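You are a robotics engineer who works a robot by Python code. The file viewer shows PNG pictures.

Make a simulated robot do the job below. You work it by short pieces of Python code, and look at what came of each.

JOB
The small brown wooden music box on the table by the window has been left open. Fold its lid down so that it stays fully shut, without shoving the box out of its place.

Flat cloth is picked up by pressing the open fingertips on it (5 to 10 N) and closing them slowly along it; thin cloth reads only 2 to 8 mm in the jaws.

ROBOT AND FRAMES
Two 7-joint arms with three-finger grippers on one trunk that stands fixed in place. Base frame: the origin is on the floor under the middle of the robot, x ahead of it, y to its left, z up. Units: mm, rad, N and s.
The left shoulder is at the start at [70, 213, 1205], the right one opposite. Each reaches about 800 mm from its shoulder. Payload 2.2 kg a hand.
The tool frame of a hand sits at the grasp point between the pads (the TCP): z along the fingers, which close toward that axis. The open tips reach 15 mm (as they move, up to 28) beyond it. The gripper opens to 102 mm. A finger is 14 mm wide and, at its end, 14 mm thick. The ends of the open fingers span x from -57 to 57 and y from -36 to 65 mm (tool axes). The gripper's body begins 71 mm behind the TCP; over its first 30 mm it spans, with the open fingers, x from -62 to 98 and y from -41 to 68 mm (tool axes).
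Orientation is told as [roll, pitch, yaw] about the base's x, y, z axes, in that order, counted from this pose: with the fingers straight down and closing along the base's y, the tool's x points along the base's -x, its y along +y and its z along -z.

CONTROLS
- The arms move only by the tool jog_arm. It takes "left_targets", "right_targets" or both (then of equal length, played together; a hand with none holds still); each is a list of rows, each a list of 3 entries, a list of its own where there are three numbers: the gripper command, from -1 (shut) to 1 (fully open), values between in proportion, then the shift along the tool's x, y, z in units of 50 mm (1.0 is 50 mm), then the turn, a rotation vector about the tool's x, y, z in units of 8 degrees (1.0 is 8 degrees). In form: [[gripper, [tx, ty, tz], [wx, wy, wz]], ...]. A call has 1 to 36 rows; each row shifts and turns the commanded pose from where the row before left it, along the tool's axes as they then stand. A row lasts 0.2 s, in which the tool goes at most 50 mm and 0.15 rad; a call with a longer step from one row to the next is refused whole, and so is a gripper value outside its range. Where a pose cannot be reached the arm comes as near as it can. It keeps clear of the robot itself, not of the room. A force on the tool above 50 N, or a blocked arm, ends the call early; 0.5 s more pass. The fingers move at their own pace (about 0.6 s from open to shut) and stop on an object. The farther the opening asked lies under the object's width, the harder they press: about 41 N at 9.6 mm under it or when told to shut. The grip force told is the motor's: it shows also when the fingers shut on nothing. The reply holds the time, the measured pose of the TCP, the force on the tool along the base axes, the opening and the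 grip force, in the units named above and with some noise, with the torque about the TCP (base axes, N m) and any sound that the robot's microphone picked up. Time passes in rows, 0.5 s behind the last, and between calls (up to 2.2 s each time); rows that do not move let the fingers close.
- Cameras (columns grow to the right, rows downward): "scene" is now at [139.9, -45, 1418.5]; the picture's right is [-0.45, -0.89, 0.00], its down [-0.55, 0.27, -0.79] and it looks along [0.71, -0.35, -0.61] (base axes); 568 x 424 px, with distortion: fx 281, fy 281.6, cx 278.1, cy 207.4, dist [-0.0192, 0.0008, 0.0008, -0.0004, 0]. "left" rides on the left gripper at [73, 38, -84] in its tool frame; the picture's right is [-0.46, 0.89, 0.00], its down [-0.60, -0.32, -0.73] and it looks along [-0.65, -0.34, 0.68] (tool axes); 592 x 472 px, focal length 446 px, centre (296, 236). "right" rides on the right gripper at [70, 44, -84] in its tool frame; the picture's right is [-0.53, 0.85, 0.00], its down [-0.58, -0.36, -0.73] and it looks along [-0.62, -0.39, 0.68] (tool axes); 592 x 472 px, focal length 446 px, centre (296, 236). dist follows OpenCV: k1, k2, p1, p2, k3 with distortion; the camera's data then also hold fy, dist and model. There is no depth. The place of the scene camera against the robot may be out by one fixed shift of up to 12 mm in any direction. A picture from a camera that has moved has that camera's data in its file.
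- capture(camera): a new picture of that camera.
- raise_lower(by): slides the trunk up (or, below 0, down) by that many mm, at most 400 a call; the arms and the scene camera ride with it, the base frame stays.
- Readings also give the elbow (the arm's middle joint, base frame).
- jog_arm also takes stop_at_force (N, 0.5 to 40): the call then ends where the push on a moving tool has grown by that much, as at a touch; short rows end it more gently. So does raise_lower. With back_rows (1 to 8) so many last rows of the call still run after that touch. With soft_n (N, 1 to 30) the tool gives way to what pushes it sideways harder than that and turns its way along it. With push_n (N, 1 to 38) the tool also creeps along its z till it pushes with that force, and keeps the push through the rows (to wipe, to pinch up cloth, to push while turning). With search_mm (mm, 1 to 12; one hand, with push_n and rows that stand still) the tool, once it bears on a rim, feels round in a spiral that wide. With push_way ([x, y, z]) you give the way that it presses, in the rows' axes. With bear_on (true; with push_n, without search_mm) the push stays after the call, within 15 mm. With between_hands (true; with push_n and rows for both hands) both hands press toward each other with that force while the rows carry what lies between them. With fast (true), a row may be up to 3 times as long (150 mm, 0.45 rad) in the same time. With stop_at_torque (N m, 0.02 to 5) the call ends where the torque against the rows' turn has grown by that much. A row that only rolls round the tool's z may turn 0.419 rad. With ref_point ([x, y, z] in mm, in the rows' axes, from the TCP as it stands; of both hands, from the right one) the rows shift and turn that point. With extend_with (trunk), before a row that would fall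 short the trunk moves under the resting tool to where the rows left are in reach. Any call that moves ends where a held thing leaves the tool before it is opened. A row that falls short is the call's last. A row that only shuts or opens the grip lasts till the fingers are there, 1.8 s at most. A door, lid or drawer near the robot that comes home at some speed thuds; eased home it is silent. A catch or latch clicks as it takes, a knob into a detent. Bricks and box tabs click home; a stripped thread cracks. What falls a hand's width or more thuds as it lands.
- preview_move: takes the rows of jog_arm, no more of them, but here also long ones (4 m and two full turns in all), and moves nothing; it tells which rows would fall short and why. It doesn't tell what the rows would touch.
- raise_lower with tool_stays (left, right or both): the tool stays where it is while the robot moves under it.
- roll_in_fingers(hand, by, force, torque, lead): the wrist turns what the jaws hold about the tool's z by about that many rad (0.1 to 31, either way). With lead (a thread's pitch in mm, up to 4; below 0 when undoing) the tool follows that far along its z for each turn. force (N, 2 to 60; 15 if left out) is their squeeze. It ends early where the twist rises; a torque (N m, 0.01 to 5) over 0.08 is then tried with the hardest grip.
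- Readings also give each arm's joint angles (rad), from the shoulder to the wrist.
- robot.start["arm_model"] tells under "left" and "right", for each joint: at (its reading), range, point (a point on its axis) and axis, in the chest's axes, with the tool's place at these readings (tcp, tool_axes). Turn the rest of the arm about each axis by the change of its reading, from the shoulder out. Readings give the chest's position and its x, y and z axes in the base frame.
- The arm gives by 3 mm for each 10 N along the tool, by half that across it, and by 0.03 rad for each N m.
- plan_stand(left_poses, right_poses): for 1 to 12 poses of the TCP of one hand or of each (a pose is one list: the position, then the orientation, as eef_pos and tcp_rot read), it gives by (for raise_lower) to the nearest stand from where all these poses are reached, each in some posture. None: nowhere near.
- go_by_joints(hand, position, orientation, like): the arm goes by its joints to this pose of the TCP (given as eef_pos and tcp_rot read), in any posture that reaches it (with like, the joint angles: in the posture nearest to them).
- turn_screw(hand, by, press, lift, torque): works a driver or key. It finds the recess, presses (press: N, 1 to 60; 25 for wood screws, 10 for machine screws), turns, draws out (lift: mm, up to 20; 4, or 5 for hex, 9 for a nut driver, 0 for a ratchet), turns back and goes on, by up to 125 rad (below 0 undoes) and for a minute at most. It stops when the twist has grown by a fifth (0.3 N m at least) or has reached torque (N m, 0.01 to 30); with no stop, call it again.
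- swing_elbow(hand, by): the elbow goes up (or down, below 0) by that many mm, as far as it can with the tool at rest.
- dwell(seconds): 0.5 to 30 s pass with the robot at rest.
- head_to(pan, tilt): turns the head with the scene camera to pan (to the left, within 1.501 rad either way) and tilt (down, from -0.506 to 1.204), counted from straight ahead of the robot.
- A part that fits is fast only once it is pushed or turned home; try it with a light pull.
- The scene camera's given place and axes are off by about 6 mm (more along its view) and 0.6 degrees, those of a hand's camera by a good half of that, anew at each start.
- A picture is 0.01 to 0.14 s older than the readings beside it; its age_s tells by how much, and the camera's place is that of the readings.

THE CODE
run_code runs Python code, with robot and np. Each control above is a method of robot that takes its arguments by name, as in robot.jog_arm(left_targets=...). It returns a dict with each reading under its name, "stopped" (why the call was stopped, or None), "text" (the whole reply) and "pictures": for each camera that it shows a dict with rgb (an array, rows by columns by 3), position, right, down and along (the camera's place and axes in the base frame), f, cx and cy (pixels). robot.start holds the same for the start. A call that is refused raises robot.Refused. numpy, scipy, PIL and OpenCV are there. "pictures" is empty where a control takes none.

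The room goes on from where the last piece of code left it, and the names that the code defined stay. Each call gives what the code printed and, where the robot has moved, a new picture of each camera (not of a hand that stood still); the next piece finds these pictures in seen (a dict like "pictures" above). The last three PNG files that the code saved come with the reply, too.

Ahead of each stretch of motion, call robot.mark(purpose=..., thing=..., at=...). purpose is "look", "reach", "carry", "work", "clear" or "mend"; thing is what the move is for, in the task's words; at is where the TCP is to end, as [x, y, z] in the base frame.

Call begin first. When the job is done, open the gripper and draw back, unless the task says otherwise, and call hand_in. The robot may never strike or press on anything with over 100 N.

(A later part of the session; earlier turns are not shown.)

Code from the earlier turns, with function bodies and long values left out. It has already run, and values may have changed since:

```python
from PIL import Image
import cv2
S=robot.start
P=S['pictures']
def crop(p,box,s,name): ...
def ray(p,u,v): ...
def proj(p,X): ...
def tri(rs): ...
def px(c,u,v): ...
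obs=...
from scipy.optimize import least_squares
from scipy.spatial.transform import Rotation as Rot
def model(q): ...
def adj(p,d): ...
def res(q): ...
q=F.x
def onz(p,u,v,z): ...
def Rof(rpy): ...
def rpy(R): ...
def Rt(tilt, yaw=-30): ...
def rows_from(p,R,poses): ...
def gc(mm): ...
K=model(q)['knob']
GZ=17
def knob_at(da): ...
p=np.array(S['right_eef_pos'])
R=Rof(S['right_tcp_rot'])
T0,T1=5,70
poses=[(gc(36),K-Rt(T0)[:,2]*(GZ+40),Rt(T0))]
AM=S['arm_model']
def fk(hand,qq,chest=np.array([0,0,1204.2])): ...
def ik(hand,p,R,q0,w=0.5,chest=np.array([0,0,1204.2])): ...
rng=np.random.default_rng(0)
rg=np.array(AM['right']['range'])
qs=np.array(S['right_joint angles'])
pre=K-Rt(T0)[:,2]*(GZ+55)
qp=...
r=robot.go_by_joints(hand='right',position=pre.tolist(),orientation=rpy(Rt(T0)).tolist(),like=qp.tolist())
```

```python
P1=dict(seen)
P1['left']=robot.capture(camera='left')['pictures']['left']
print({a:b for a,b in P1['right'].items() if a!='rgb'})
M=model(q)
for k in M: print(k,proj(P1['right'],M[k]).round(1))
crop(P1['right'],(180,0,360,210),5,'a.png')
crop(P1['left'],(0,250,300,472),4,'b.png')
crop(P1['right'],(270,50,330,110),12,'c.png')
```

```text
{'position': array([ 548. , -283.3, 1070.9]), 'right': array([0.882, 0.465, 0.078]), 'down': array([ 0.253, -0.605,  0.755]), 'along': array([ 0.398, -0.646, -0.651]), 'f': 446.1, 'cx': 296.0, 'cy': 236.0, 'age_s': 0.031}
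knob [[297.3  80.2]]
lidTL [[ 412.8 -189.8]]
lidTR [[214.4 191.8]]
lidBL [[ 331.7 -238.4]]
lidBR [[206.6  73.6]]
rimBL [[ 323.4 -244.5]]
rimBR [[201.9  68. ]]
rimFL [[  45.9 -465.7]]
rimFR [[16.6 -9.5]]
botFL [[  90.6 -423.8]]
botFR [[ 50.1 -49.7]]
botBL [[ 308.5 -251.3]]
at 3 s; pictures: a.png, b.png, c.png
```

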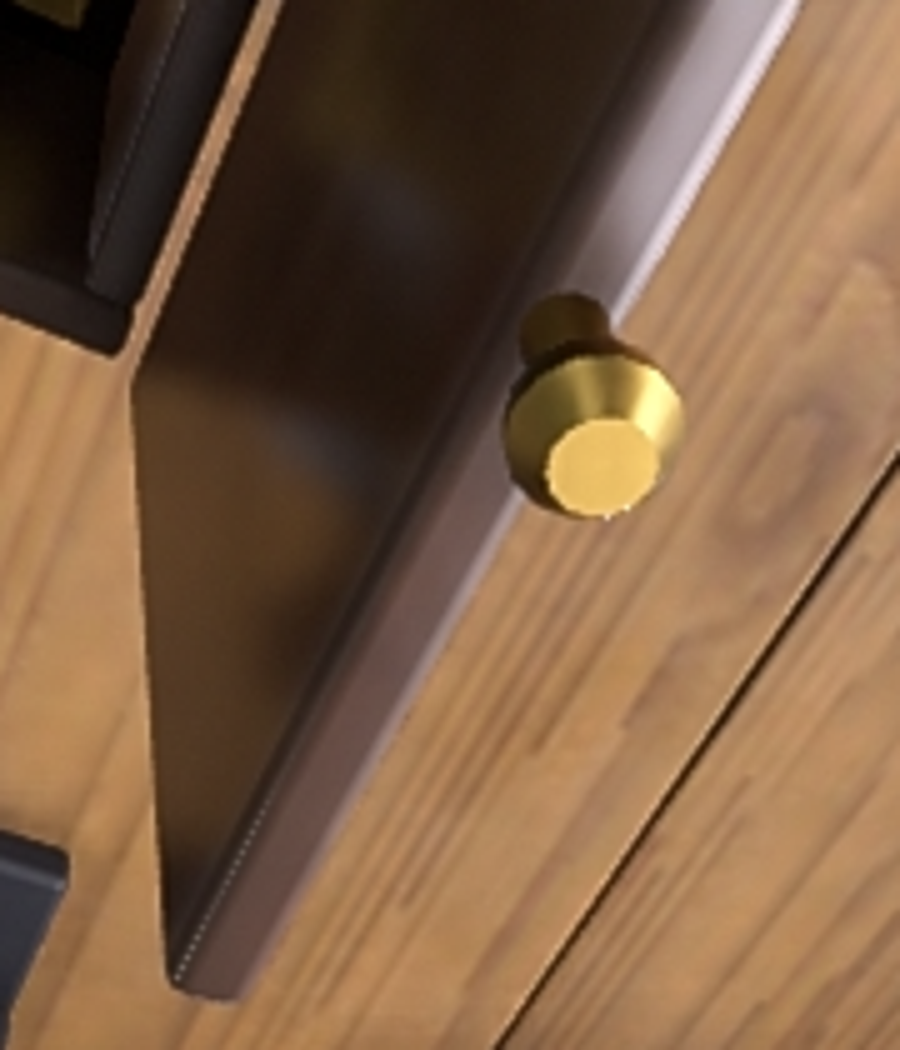

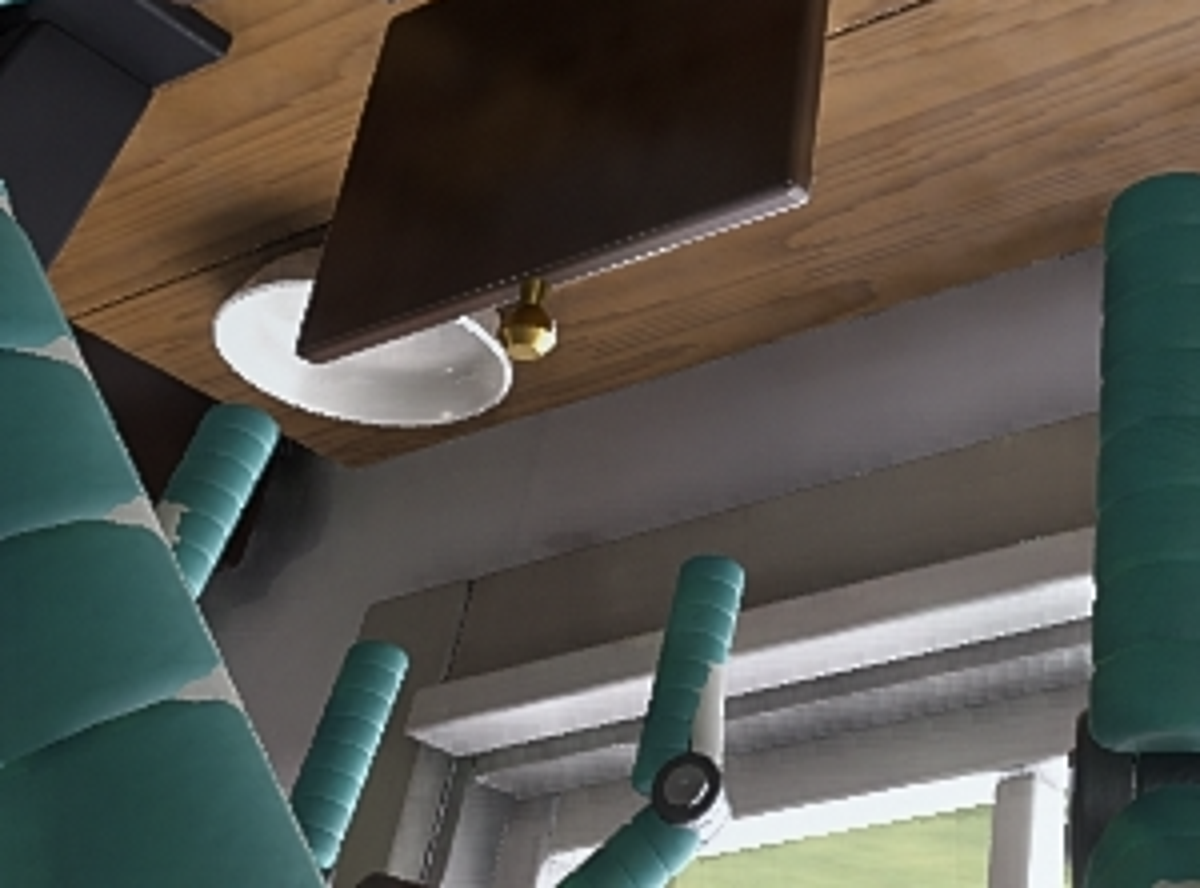

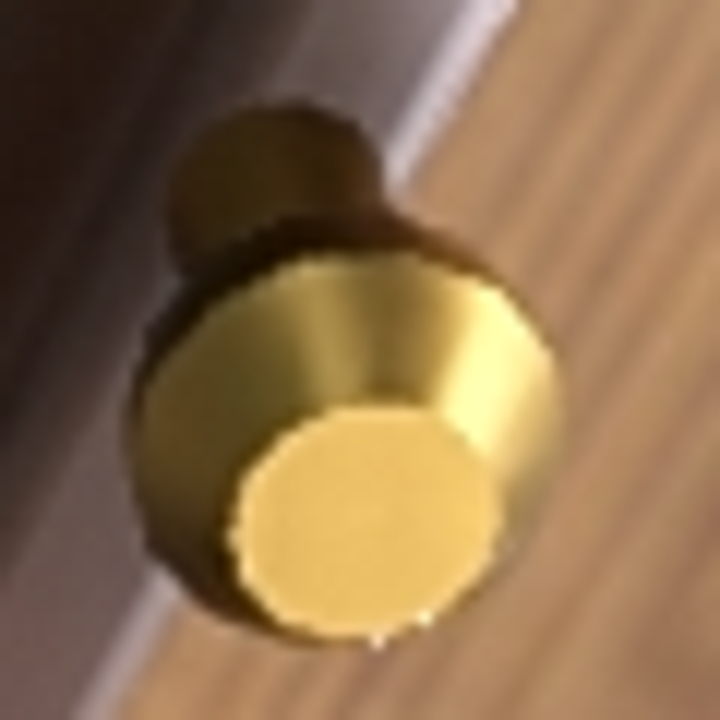

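```python
def adjc(p,d):
    p=dict(p);C=np.stack([p['right'],p['down'],p['along']],1)
    p['position']=p['position']+C@d[:3]
    C=C@Rot.from_rotvec(d[3:]).as_matrix()
    p['right'],p['down'],p['along']=C.T
    return p
def cp(x,y,s,u,v): return np.array([x+(u+.5)/s-.5,y+(v+.5)/s-.5])
o1={'knob':cp(270,50,12,348,440),'lidTR':cp(180,0,5,172,982),'lidBR':cp(180,0,5,132,385),'rimBR':cp(180,0,5,119,358)}
kn={'left':cp(100,270,8,258,510),'right':cp(490,230,8,330,320),'scene':np.array(px('scene',367,205))}
p1=np.array(r['right_eef_pos']);R1=Rof(r['right_tcp_rot'])
tips=[p1+R1@np.array([57*np.cos(a),57*np.sin(a),12]) for a in np.radians([-30,210,90])]
tp=[cp(0,250,4,*u) for u in((245,432),(377,667),(711,583))]
def res2(q):
    M=model(q);r=[]
    cams={c:adjc(P[c],q[13+6*i:19+6*i]) for i,c in enumerate(['scene','left','right'])}
    for k,Xk in M.items():
        for c,uv in obs[k].items():
            r+=list((proj(cams[c],Xk)[0]-(kn[c] if k=='knob' else px(c,*uv)))/(0.4 if k=='knob' else 0.8))
    c1=adjc(P1['right'],q[25:31])
    for k,uv in o1.items(): r+=list((proj(c1,M[k])[0]-uv)/(0.8 if k=='knob' else 1.3))
    c2=adjc(P1['left'],q[19:25])
    for a,b in zip(tips,tp): r+=list((proj(c2,a)[0]-b)/1.5)
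    r+=list(q[13:16]/8)+list(q[16:19]/0.008)+list(q[19:22]/2.5)+list(q[22:25]/0.005)+list(q[25:28]/2.5)+list(q[28:31]/0.005)
    return np.array(r)
F=least_squares(res2,np.r_[q[:13],np.zeros(18)]);q2=F.x
print(q2[:13],q2[13:].reshape(3,6),np.abs(F.fun).max(),np.sqrt((F.fun**2).mean()))
print(np.sqrt(np.diag(np.linalg.inv(F.jac.T@F.jac)))[:13])
M2=model(q2)
for k,v in M2.items():print(k,v.round(1))
print('own tips',proj(P1['right'],np.array(tips)),proj(adjc(P1['right'],q2[25:31]),np.array(tips)))
print(tri([ray(P['right'],*kn['right']),ray(P1['right'],*o1['knob'])]))
K=M2['knob'];H=np.array([M2['rimBL'][0]/2+M2['rimBR'][0]/2+3.7,K[1],q2[6]+0.6]);print(K,H,knob_at(95.3))
GZ=18.5
for T1 in (60,66,72):
    poses=[]
    for s in np.linspace(0,1,21):
        Rr=Rt(T0+(T1-T0)*s);poses.append((gc(12),knob_at(95.3*s)-Rr[:,2]*GZ,Rr))
    poses.append((gc(36),poses[-1][1]-Rr[:,2]*60,Rr))
    print(T1,robot.preview_move(right_targets=rows_from(p1,R1,poses))['text'])
```

```text
[ 527.383 -356.805   -0.002  159.142  108.351  721.182  788.328   57.236  793.03    67.342  901.548   72.264  915.954] [[-8.266  1.48   5.533 -0.002 -0.01   0.007]
 [-0.055 -0.872  2.287  0.     0.002  0.006]
 [-1.904 -2.395 -1.295 -0.001  0.001  0.003]] 2.1754190913287275 0.6596809810230059
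[1.183 1.138 0.004 0.59  0.641 1.671 1.345 0.709 1.443 0.724 1.104 0.728 1.06 ]
knob [ 599.6 -356.9  916. ]
lidTL [ 594.9 -277.4  901.5]
lidTR [ 594.6 -436.5  901.5]
lidBL [ 584.8 -277.3  793. ]
lidBR [ 584.5 -436.5  793. ]
rimBL [ 581.7 -277.3  788.3]
rimBR [ 581.4 -436.5  788.3]
rimFL [ 473.4 -277.1  788.3]
rimFR [ 473.1 -436.3  788.3]
botFL [ 473.4 -277.1  721.2]
botFR [ 473.1 -436.3  721.2]
botBL [ 581.7 -277.3  721.2]
own tips [[ 89.512  99.856]
 [303.235 298.436]
 [501.738  84.199]] [[ 98.887 111.16 ]
 [308.12  303.518]
 [506.501  94.68 ]]
(array([ 601.545, -357.074,  916.72 ]), [1.2, 1.2])
[ 599.647 -356.942  915.954] [ 585.259 -356.942  788.928] [ 457.447 -356.942  791.522]
60 every row is in reach
66 every row is in reach
72 every row is in reach
at 3 s; pictures: scene
```

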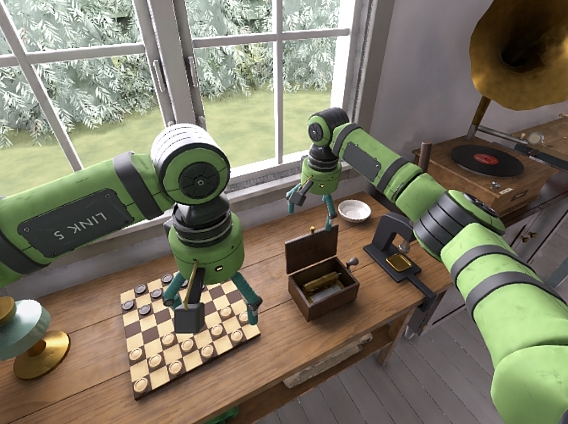

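```python
Rg=Rt(T0);pg=K-Rg[:,2]*GZ
robot.mark(purpose='reach',thing="knob of the music box's lid",at=pg.round(1).tolist())
ss=[0.15,0.4,0.65,0.85,0.96,1.0];gs=[75,50,30,24,24,24]
poses=[(gc(g),p1+(pg-p1)*s,Rg) for s,g in zip(ss,gs)]
r=robot.jog_arm(right_targets=rows_from(p1,R1,poses))
print(pg,r['text'])
P2={c:robot.capture(camera=c)['pictures'][c] for c in('right','left')}
pc=np.array(r['right_eef_pos']);Rc=Rof(r['right_tcp_rot'])
print(proj(adjc(P2['right'],q2[25:31]),[K,pc+Rc[:,2]*GZ]))
crop(P2['right'],(190,80,420,310),4,'a.png')
crop(P2['left'],(80,290,190,400),8,'b.png')
```

```text
[ 598.035 -356.942  934.384] time: 5.0
left_eef_pos: [406.7, -74.3, 1063.7]
left_tcp_rot: [0.0, -0.001, 0.003]
left_contact_force: [0.5, 0.7, -0.2]
left_moment: [-0.02, 0.0, -0.01]
left_opening: 100.3
left_grasp_force: 0.1
left_joint angles: [1.637, 0.051, -1.403, 1.587, -1.503, 1.74, -1.593]
left_elbow: [374.2, 199.5, 1228.0]
right_eef_pos: [597.1, -357.0, 934.6]
right_tcp_rot: [0.04, -0.078, -0.524]
right_contact_force: [-0.2, 0.0, -0.6]
right_moment: [-0.01, 0.01, -0.04]
right_opening: 21.1
right_grasp_force: 0.1
right_joint angles: [1.159, 0.695, -0.93, 1.04, 1.091, -1.627, 0.733]
right_elbow: [305.0, -388.1, 1121.3]
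right joints allow a turn about the tool's z of: [3.142, -3.665]
trunk travel left (down, up): [-742.0, 198.0]
chest position: [0.1, -0.1, 1203.7]
chest axes: [[1.0, 0.0, 0.0], [0.0, 1.0, 0.0], [0.0, 0.0, 1.0]]
head pan, tilt: [-0.464, 0.66]
[[297.178 176.773]
 [294.262 176.634]]
at 5 s; pictures: scene, right, a.png, b.png
```

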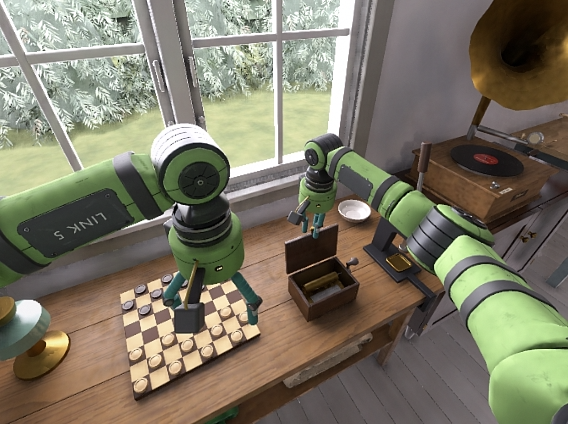

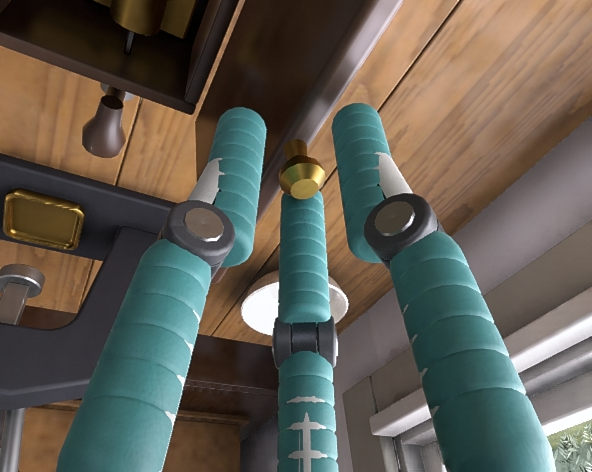

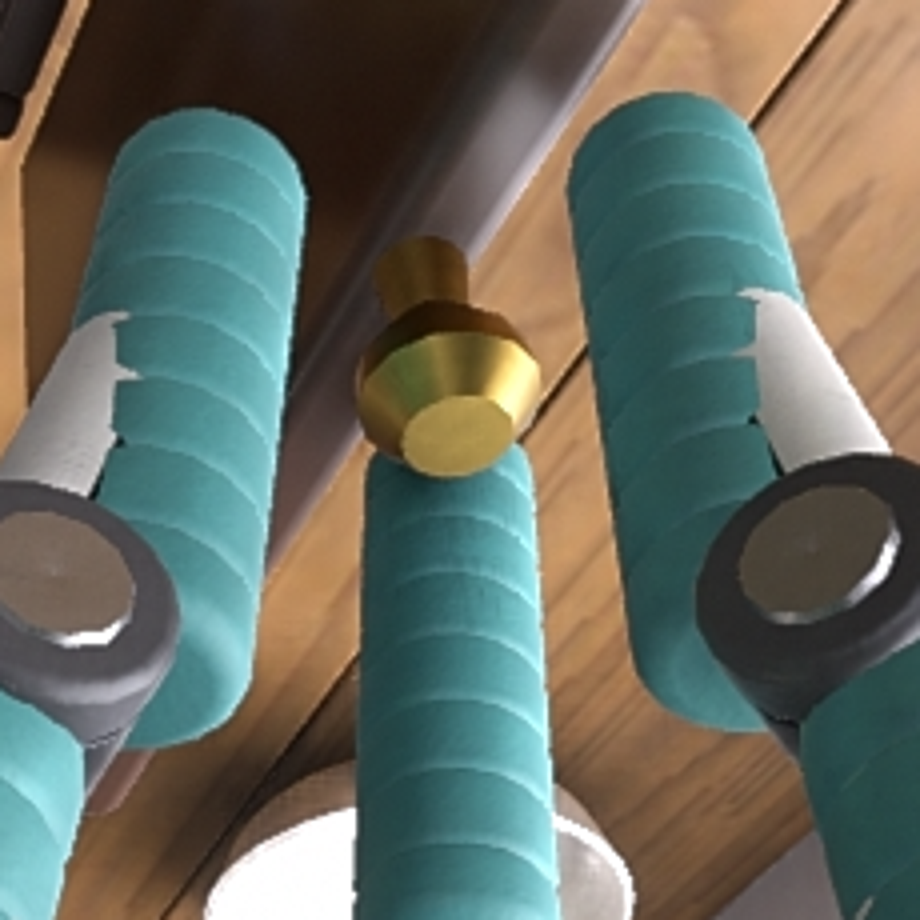

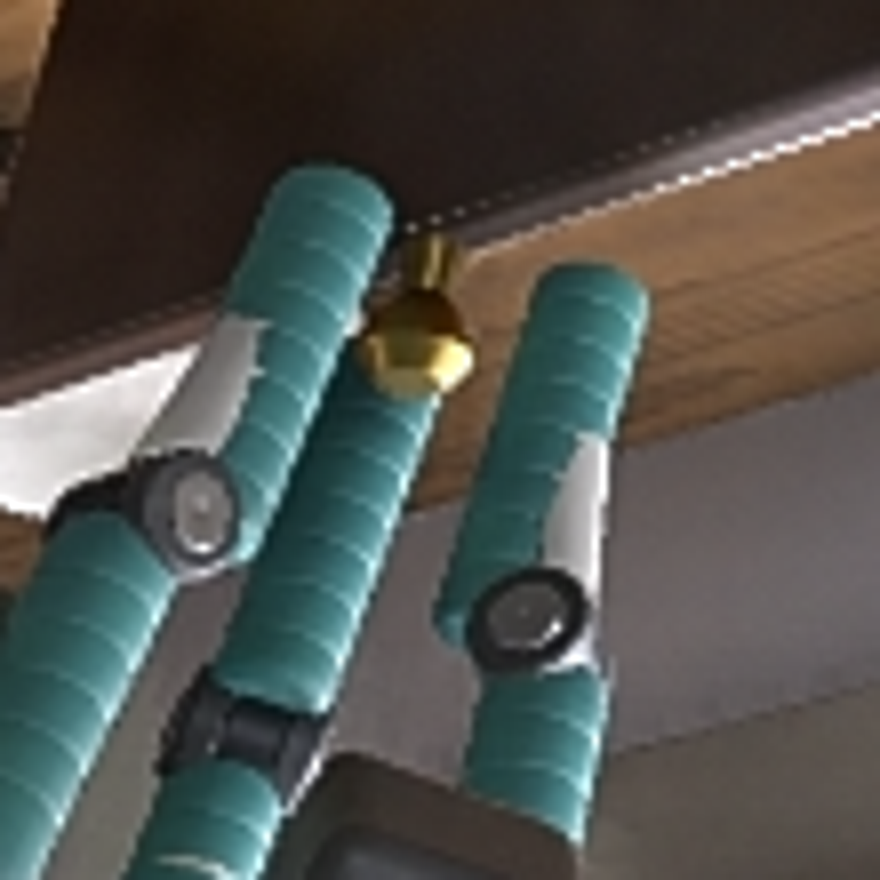

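```python
G=gc(14)
r=robot.jog_arm(right_targets=[[G,[0,0,0],[0,0,0]]])
def show(r):
    print({k:v for k,v in r.items() if (k.startswith('right') or k in('stopped','time') or not(k.startswith('left') or k in S))})
show(r)
P3={c:robot.capture(camera=c)['pictures'][c] for c in('right','left')}
crop(P3['right'],(190,80,420,310),4,'a.png')
crop(P3['left'],(80,290,190,400),8,'b.png')
```

```text
{'stopped': None, 'time': 5.5, 'right_eef_pos': [597.4, -357.8, 934.9], 'right_tcp_rot': [0.038, -0.078, -0.524], 'right_contact_force': [0.0, -2.7, 1.6], 'right_mean force': [0.3, -1.58, 0.51], 'right_moment': [-0.04, 0.03, -0.01], 'right_opening': 13.3, 'right_grasp_force': 7.4, 'right_joint angles': [1.161, 0.695, -0.93, 1.038, 1.089, -1.628, 0.731], 'right_elbow': [305.0, -388.1, 1121.3], "right joints allow a turn about the tool's z of": [3.142, -3.665]}
at 6 s; pictures: scene, right, a.png, b.png
```

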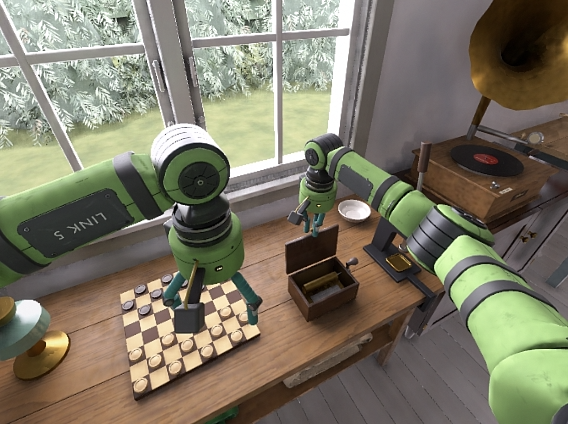

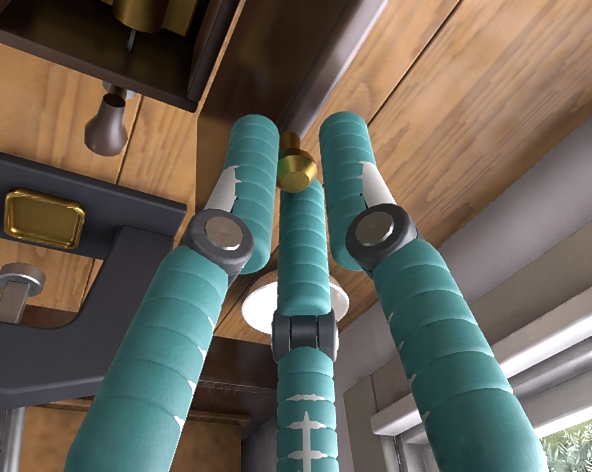

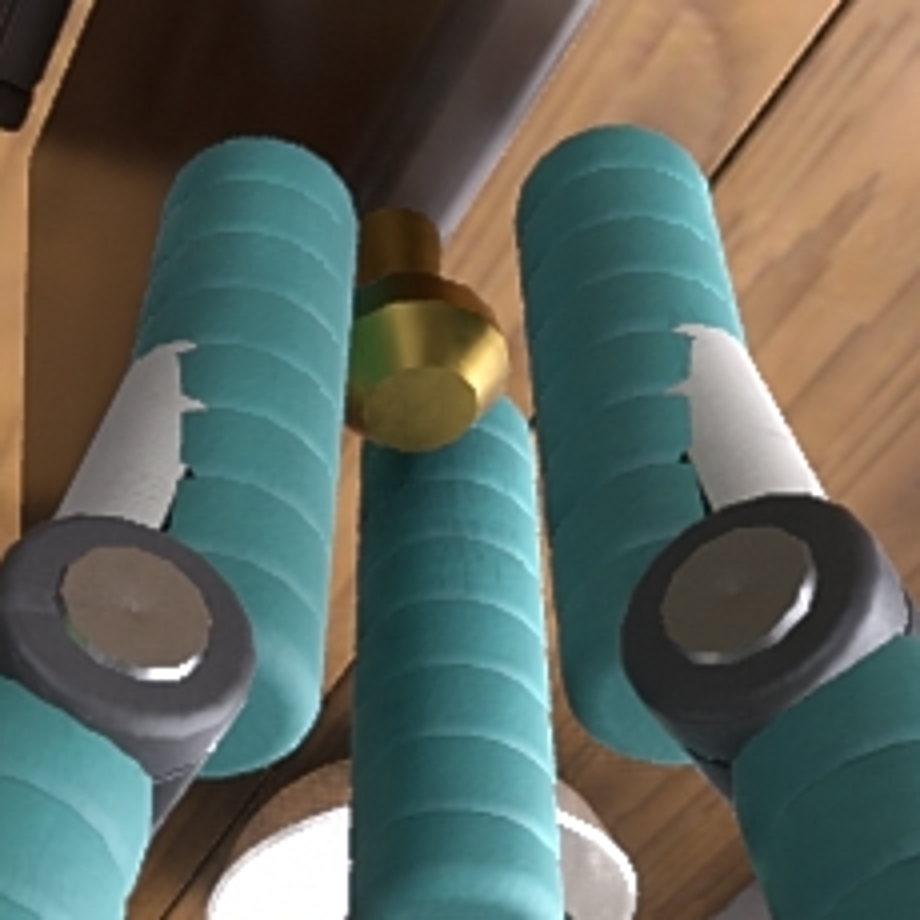

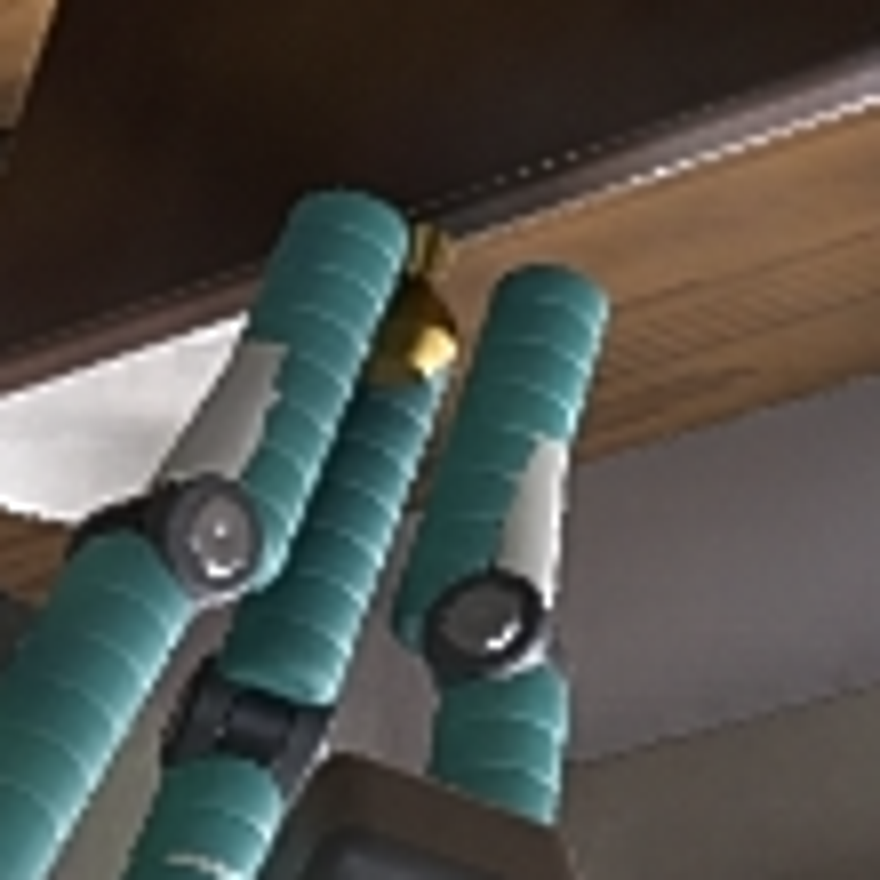

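```python
T1=68
def arc(da,dy=-1.8,dr=0):
    Rr=Rt(T0+(T1-T0)*da/95.3);k=knob_at(da)
    k=k+(k-H)/np.linalg.norm(k-H)*dr
    return k+np.array([0,dy,0])-Rr[:,2]*GZ,Rr
robot.mark(purpose='work',thing='lid of the music box',at=arc(95.3)[0].round(1).tolist())
pc=np.array(r['right_eef_pos']);Rc=Rof(r['right_tcp_rot'])
das=[2.5,5.5,10,15,20,25,30,35,40,45,50,55,60,64]
poses=[(G,*arc(a)) for a in das]
r=robot.jog_arm(right_targets=rows_from(pc,Rc,poses))
print(poses[-1][1]);show(r)
P4={c:robot.capture(camera=c)['pictures'][c] for c in('right','left')}
def over(p,cam,box,s,name,keys=('rimBL','rimBR','rimFL','rimFR','botFL','botFR','botBL')):
    im=Image.fromarray((255*(p['rgb']/255.)**0.7).astype(np.uint8)).crop(box);im=np.array(im.resize((im.width*s,im.height*s),Image.BICUBIC))
    i={'scene':13,'left':19,'right':25}[cam]
    for k in keys:
        u=(proj(adjc(p,q2[i:i+6]),M2[k])[0]-box[:2]+.5)*s-.5
        if np.abs(u).max()<5000: cv2.circle(im,(int(round(u[0])),int(round(u[1]))),3,(255,0,0),-1)
    Image.fromarray(im).save(name)
crop(P4['right'],(190,80,420,310),4,'a.png')
over(P4['left'],'left',(20,60,240,350),4,'b.png')
```

```text
[ 463.799 -358.742  870.089]
{'stopped': None, 'time': 8.9, 'right_eef_pos': [464.5, -356.9, 868.9], 'right_tcp_rot': [0.5, -0.687, -0.709], 'right_contact_force': [0.6, -3.5, -0.5], 'right_moment': [-0.05, -0.02, -0.06], 'right_opening': 12.4, 'right_grasp_force': 4.9, 'right_joint angles': [0.237, 1.395, -0.852, 2.105, 0.195, -0.688, 1.831], 'right_elbow': [106.9, -504.1, 1137.6], "right joints allow a turn about the tool's z of": [3.142, -5.061]}
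at 9 s; pictures: scene, right, a.png, b.png
```

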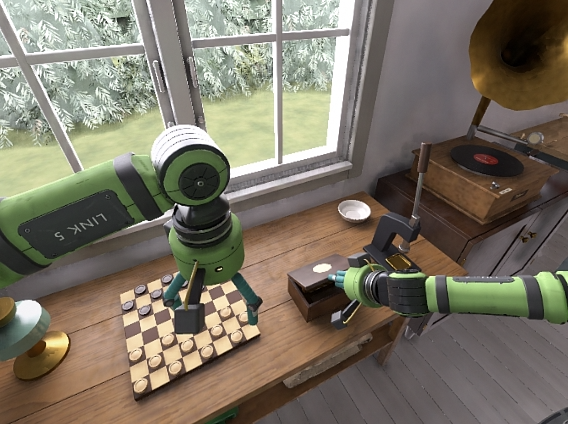

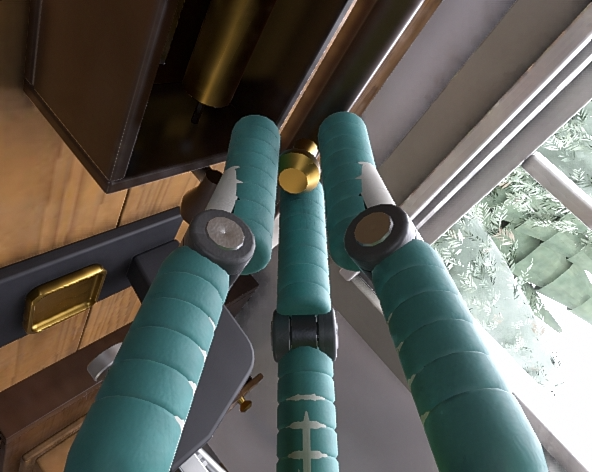

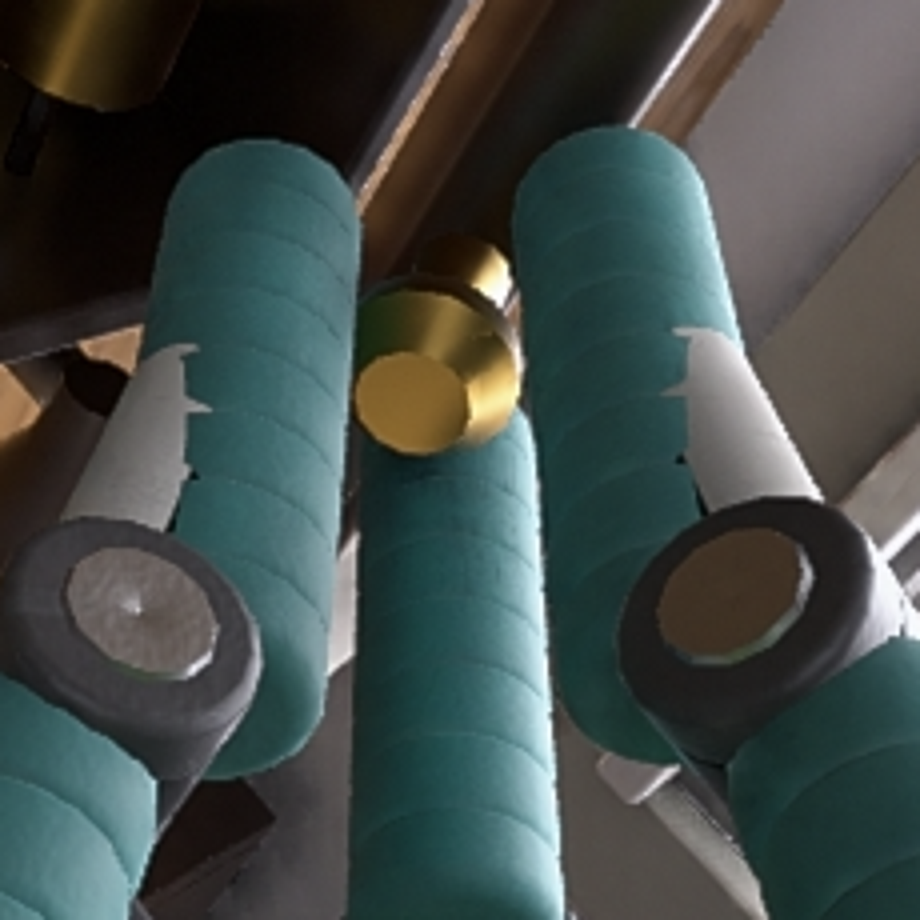

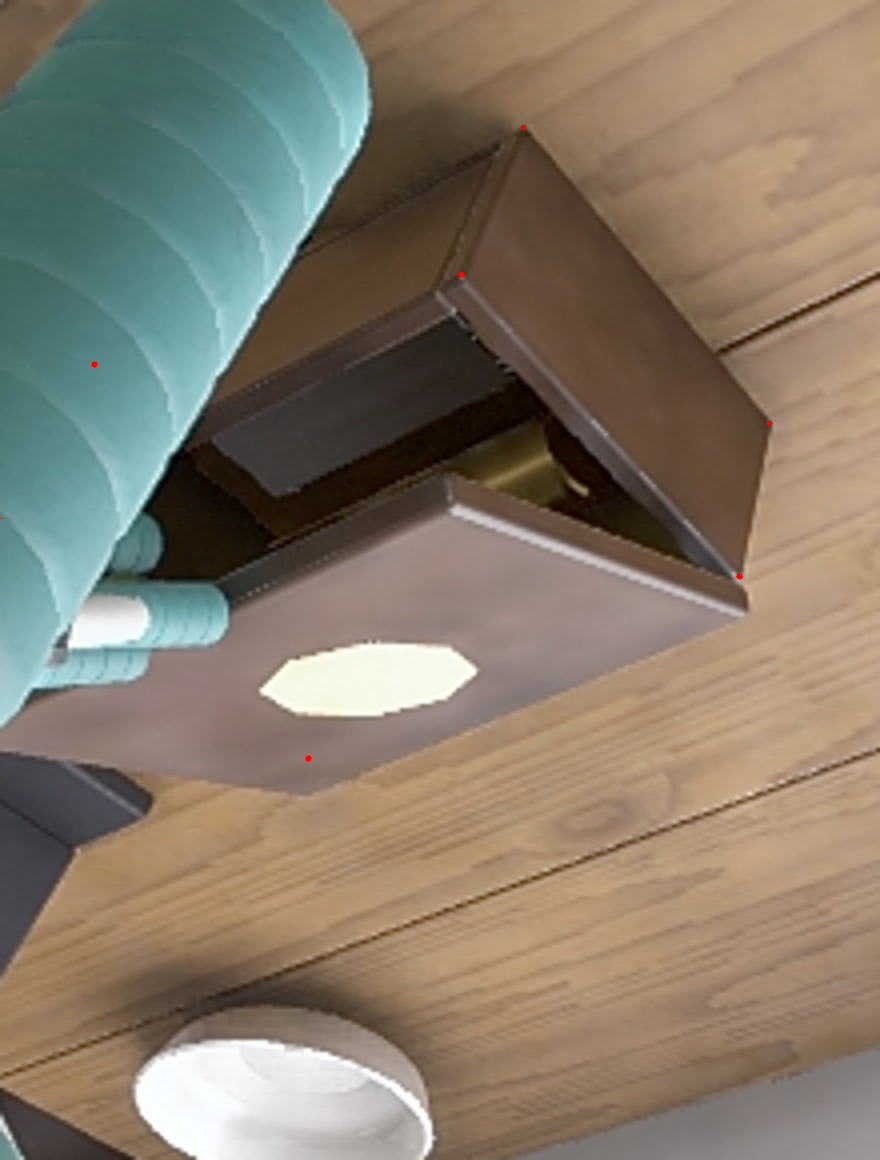

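```python
das=[68,72,76,80,84,87,90,92,93.5,94.5,95.5,96.5,97.5]
poses=[(G,*arc(a,dy=-3.0)) for a in das]
r=robot.jog_arm(right_targets=rows_from(*arc(64),poses),stop_at_force=4)
print(arc(95.3)[0]);print(r['text'])
P5={c:robot.capture(camera=c)['pictures'][c] for c in('right','left')}
over(P5['right'],'right',(0,0,450,300),3,'a.png')
over(P5['left'],'left',(20,60,240,350),4,'b.png')
```

```text
[ 440.294 -358.742  798.452]
time: 12.7
left_eef_pos: [408.0, -74.1, 1063.2]
left_tcp_rot: [0.0, -0.001, 0.001]
left_contact_force: [-0.1, -0.6, -0.1]
left_moment: [-0.03, -0.01, -0.04]
left_opening: 100.3
left_grasp_force: 0.1
left_joint angles: [1.637, 0.051, -1.403, 1.587, -1.501, 1.74, -1.593]
left_elbow: [374.2, 199.5, 1228.0]
right_eef_pos: [440.9, -358.9, 803.2]
right_tcp_rot: [0.866, -0.919, -0.977]
right_contact_force: [1.0, -0.2, -0.6]
right_moment: [-0.03, 0.0, -0.02]
right_opening: 11.5
right_grasp_force: 1.2
right_joint angles: [-0.141, 1.175, -0.77, 1.876, -0.951, -0.661, 2.609]
right_elbow: [71.1, -484.0, 1067.2]
right joints allow a turn about the tool's z of: [3.491, -5.76]
trunk travel left (down, up): [-742.0, 198.0]
chest position: [0.2, 0.0, 1202.9]
chest axes: [[1.0, 0.0, -0.0001], [0.0, 1.0, 0.0002], [0.0001, -0.0002, 1.0]]
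head pan, tilt: [-0.464, 0.66]
heard: thud
stopped in row 11 (right hand): the force on the tool changed by as much as was asked; the commanded pose now lies on the row's line, as far along as the tool got
at 13 s; pictures: scene, right, a.png, b.png
```

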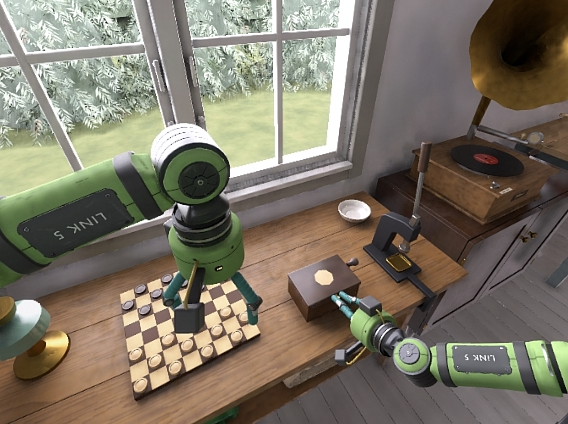

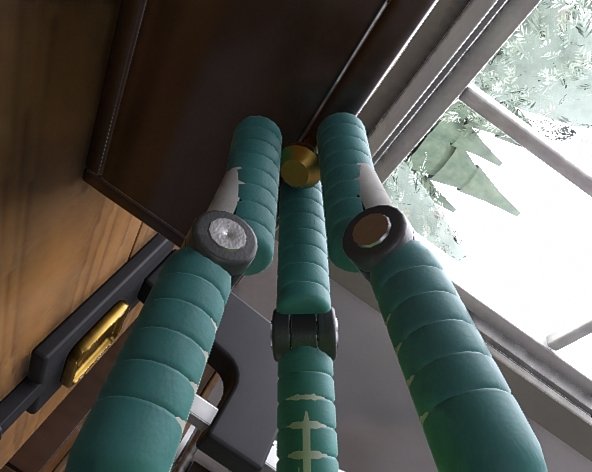

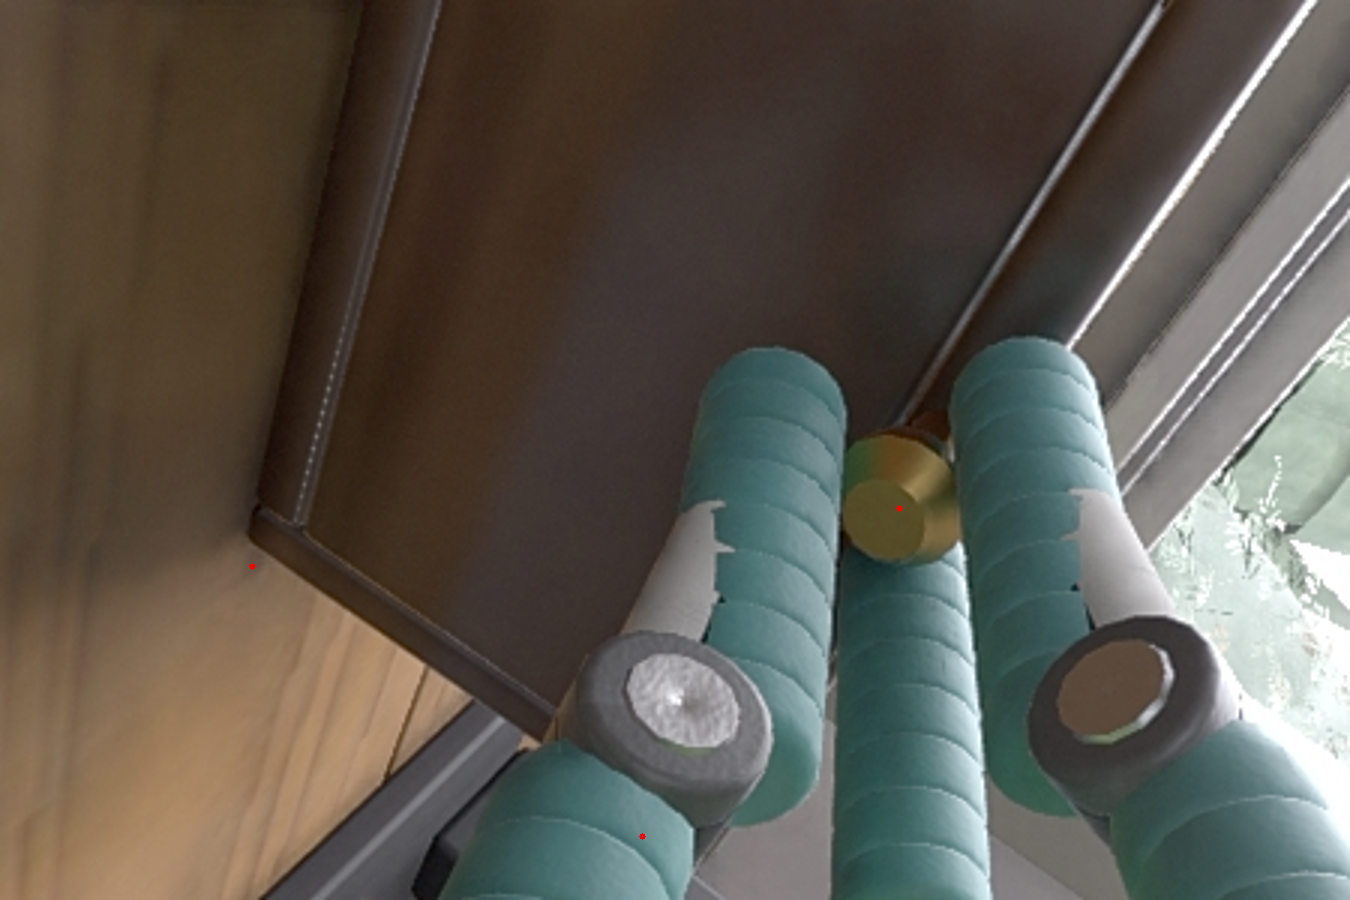

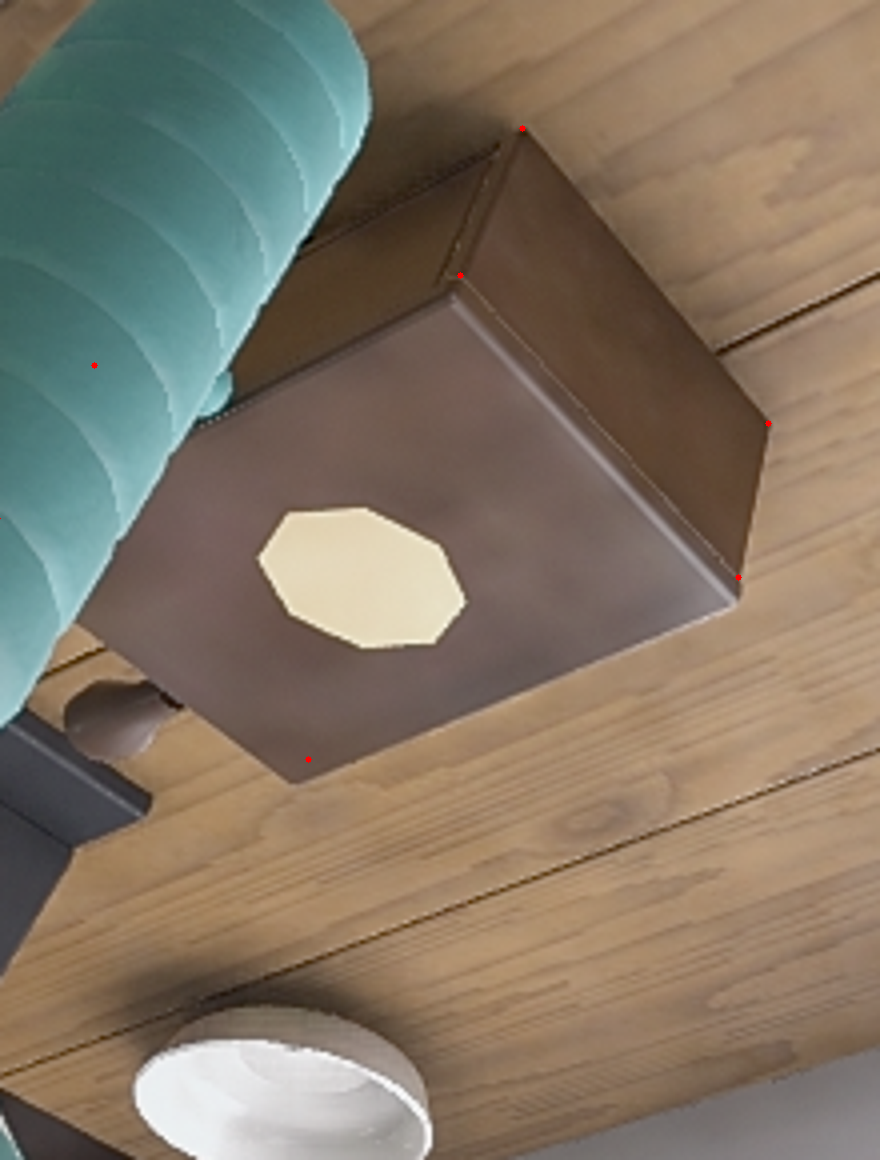

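```python
def gam(p,g=0.55): return {'rgb':(255*(p['rgb']/255.)**g).astype(np.uint8)}
L=[robot.capture(camera='left')['pictures']['left'] for i in range(4)]
Rr_=[robot.capture(camera='right')['pictures']['right'] for i in range(4)]
La={'rgb':np.mean([p['rgb'] for p in L],0)};Ra={'rgb':np.mean([p['rgb'] for p in Rr_],0)}
crop(gam(La),(115,115,220,220),10,'a.png')
crop(gam(Ra),(290,0,450,150),7,'b.png')
```

```text
at 13 s; pictures: a.png, b.png
```

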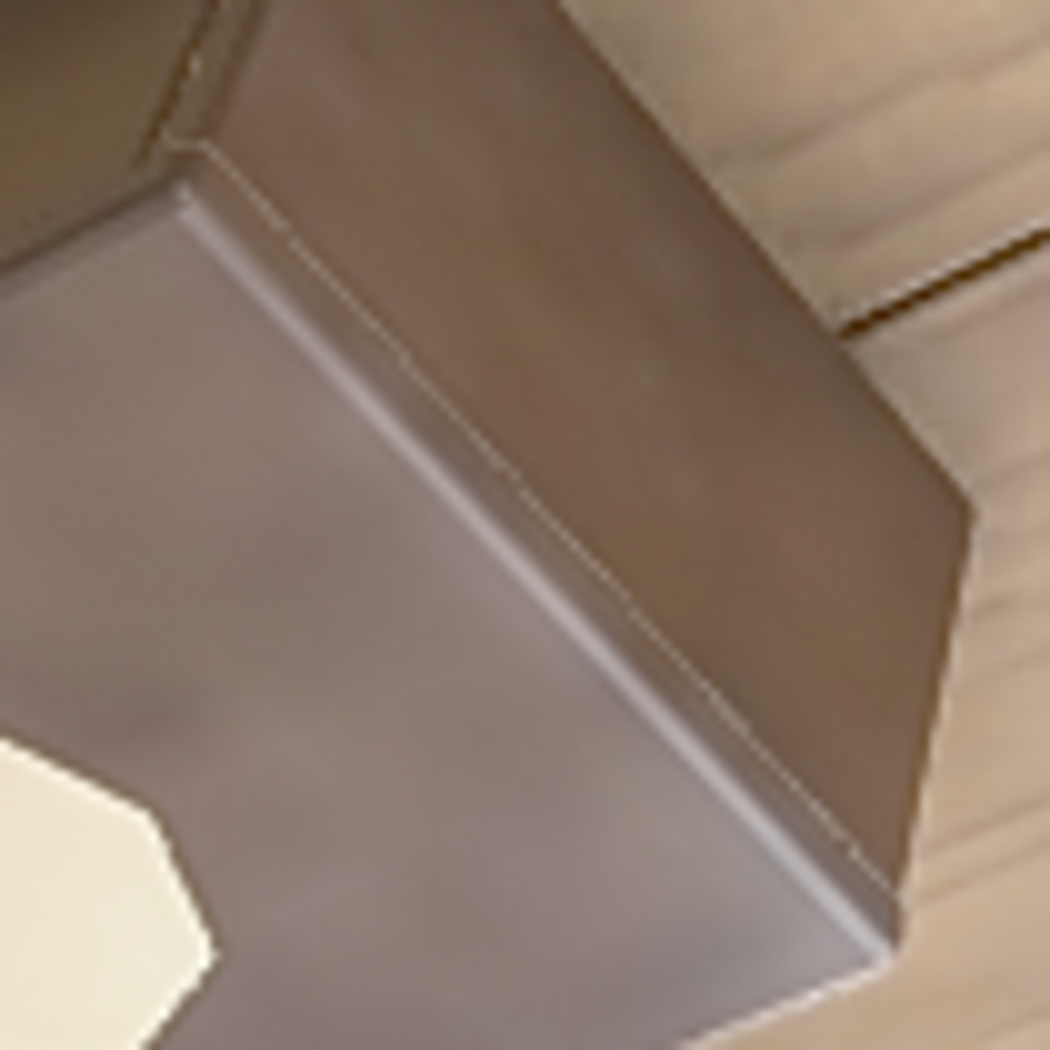

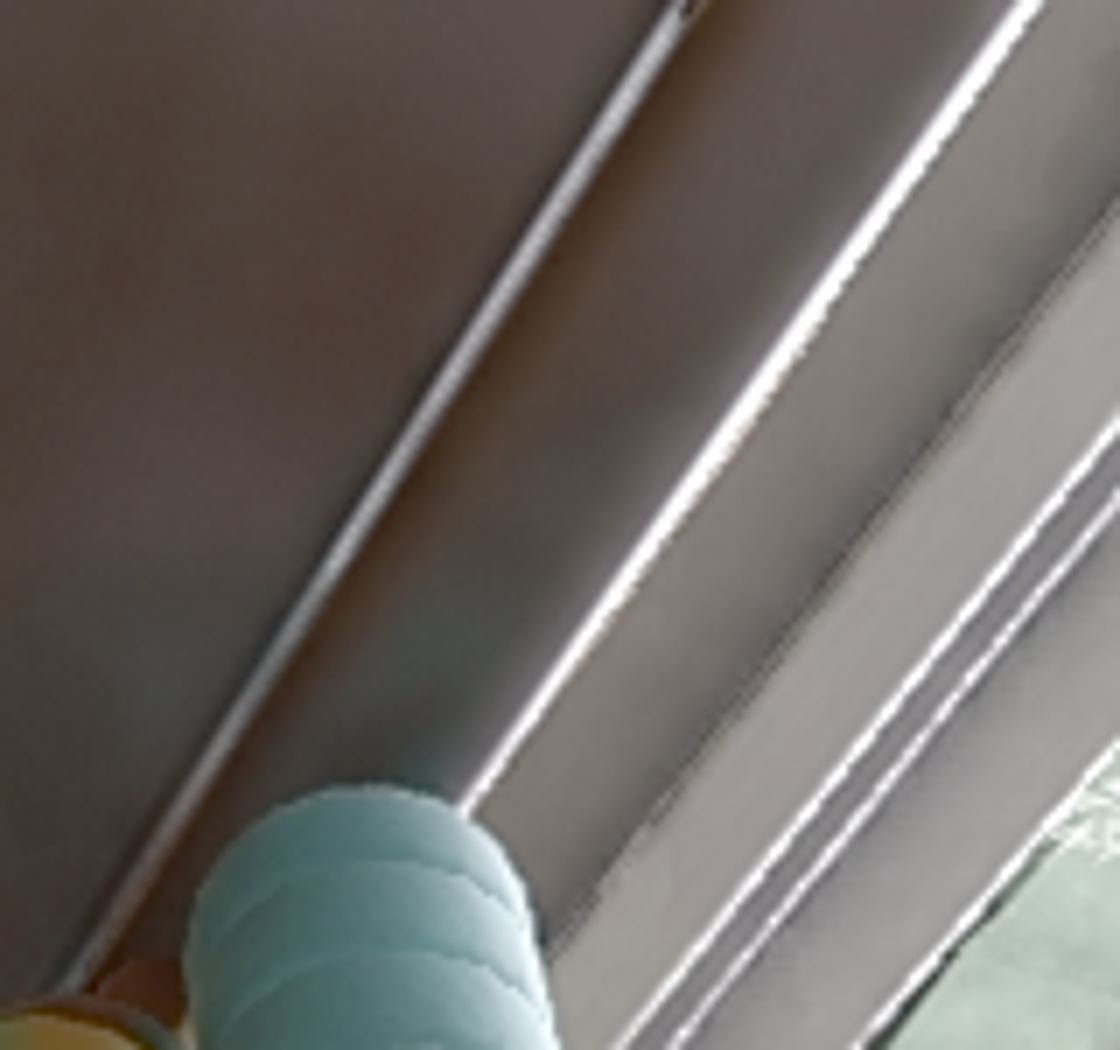

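```python
pc=np.array(r['right_eef_pos']);Rc=Rof(r['right_tcp_rot'])
up=np.array([0,0,1.])
plan=[(26,0,0),(26,6,0),(30,20,0),(50,42,3),(80,64,14),(102,80,32),(102,88,50),(102,90,58)]
poses=[(gc(g),pc-Rc[:,2]*b+up*u,Rc) for g,b,u in plan]
rows=rows_from(pc,Rc,poses)
rows[0]=[gc(26),[0,0,0],[0,0,0]]
t=robot.preview_move(right_targets=rows)['text'];print(t)
if t.startswith('every'):
    robot.mark(purpose='clear',thing='lid of the music box',at=poses[-1][1].round(1).tolist())
    r=robot.jog_arm(right_targets=rows);print(r['text'])
    P6={c:robot.capture(camera=c)['pictures'][c] for c in('right','left','scene')}
    over(P6['left'],'left',(20,60,240,350),4,'a.png')
    crop(gam(P6['right']),(60,0,440,260),3,'b.png')
    over(P6['scene'],'scene',(260,200,400,340),7,'c.png')
```

```text
every row is in reach
time: 15.1
left_eef_pos: [407.9, -74.1, 1063.4]
left_tcp_rot: [0.0, -0.001, 0.001]
left_contact_force: [0.5, 0.2, 0.1]
left_moment: [-0.02, 0.0, -0.04]
left_opening: 100.3
left_grasp_force: 0.0
left_joint angles: [1.637, 0.051, -1.403, 1.587, -1.501, 1.74, -1.593]
left_elbow: [374.2, 199.5, 1228.0]
right_eef_pos: [357.3, -358.6, 896.0]
right_tcp_rot: [0.881, -0.921, -0.989]
right_contact_force: [-0.1, 0.2, 0.6]
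right_moment: [0.01, -0.02, -0.02]
right_opening: 99.7
right_grasp_force: 0.0
right_joint angles: [-0.445, 1.653, -0.778, 2.328, -1.004, -1.061, 2.841]
right_elbow: [89.3, -516.7, 1198.7]
right joints allow a turn about the tool's z of: [0.175, -5.934]
trunk travel left (down, up): [-742.0, 198.0]
chest position: [0.1, 0.1, 1203.0]
chest axes: [[1.0, 0.0, 0.0], [0.0, 1.0, 0.0001], [0.0, -0.0001, 1.0]]
head pan, tilt: [-0.464, 0.66]
at 15 s; pictures: scene, right, a.png, b.png, c.png
```

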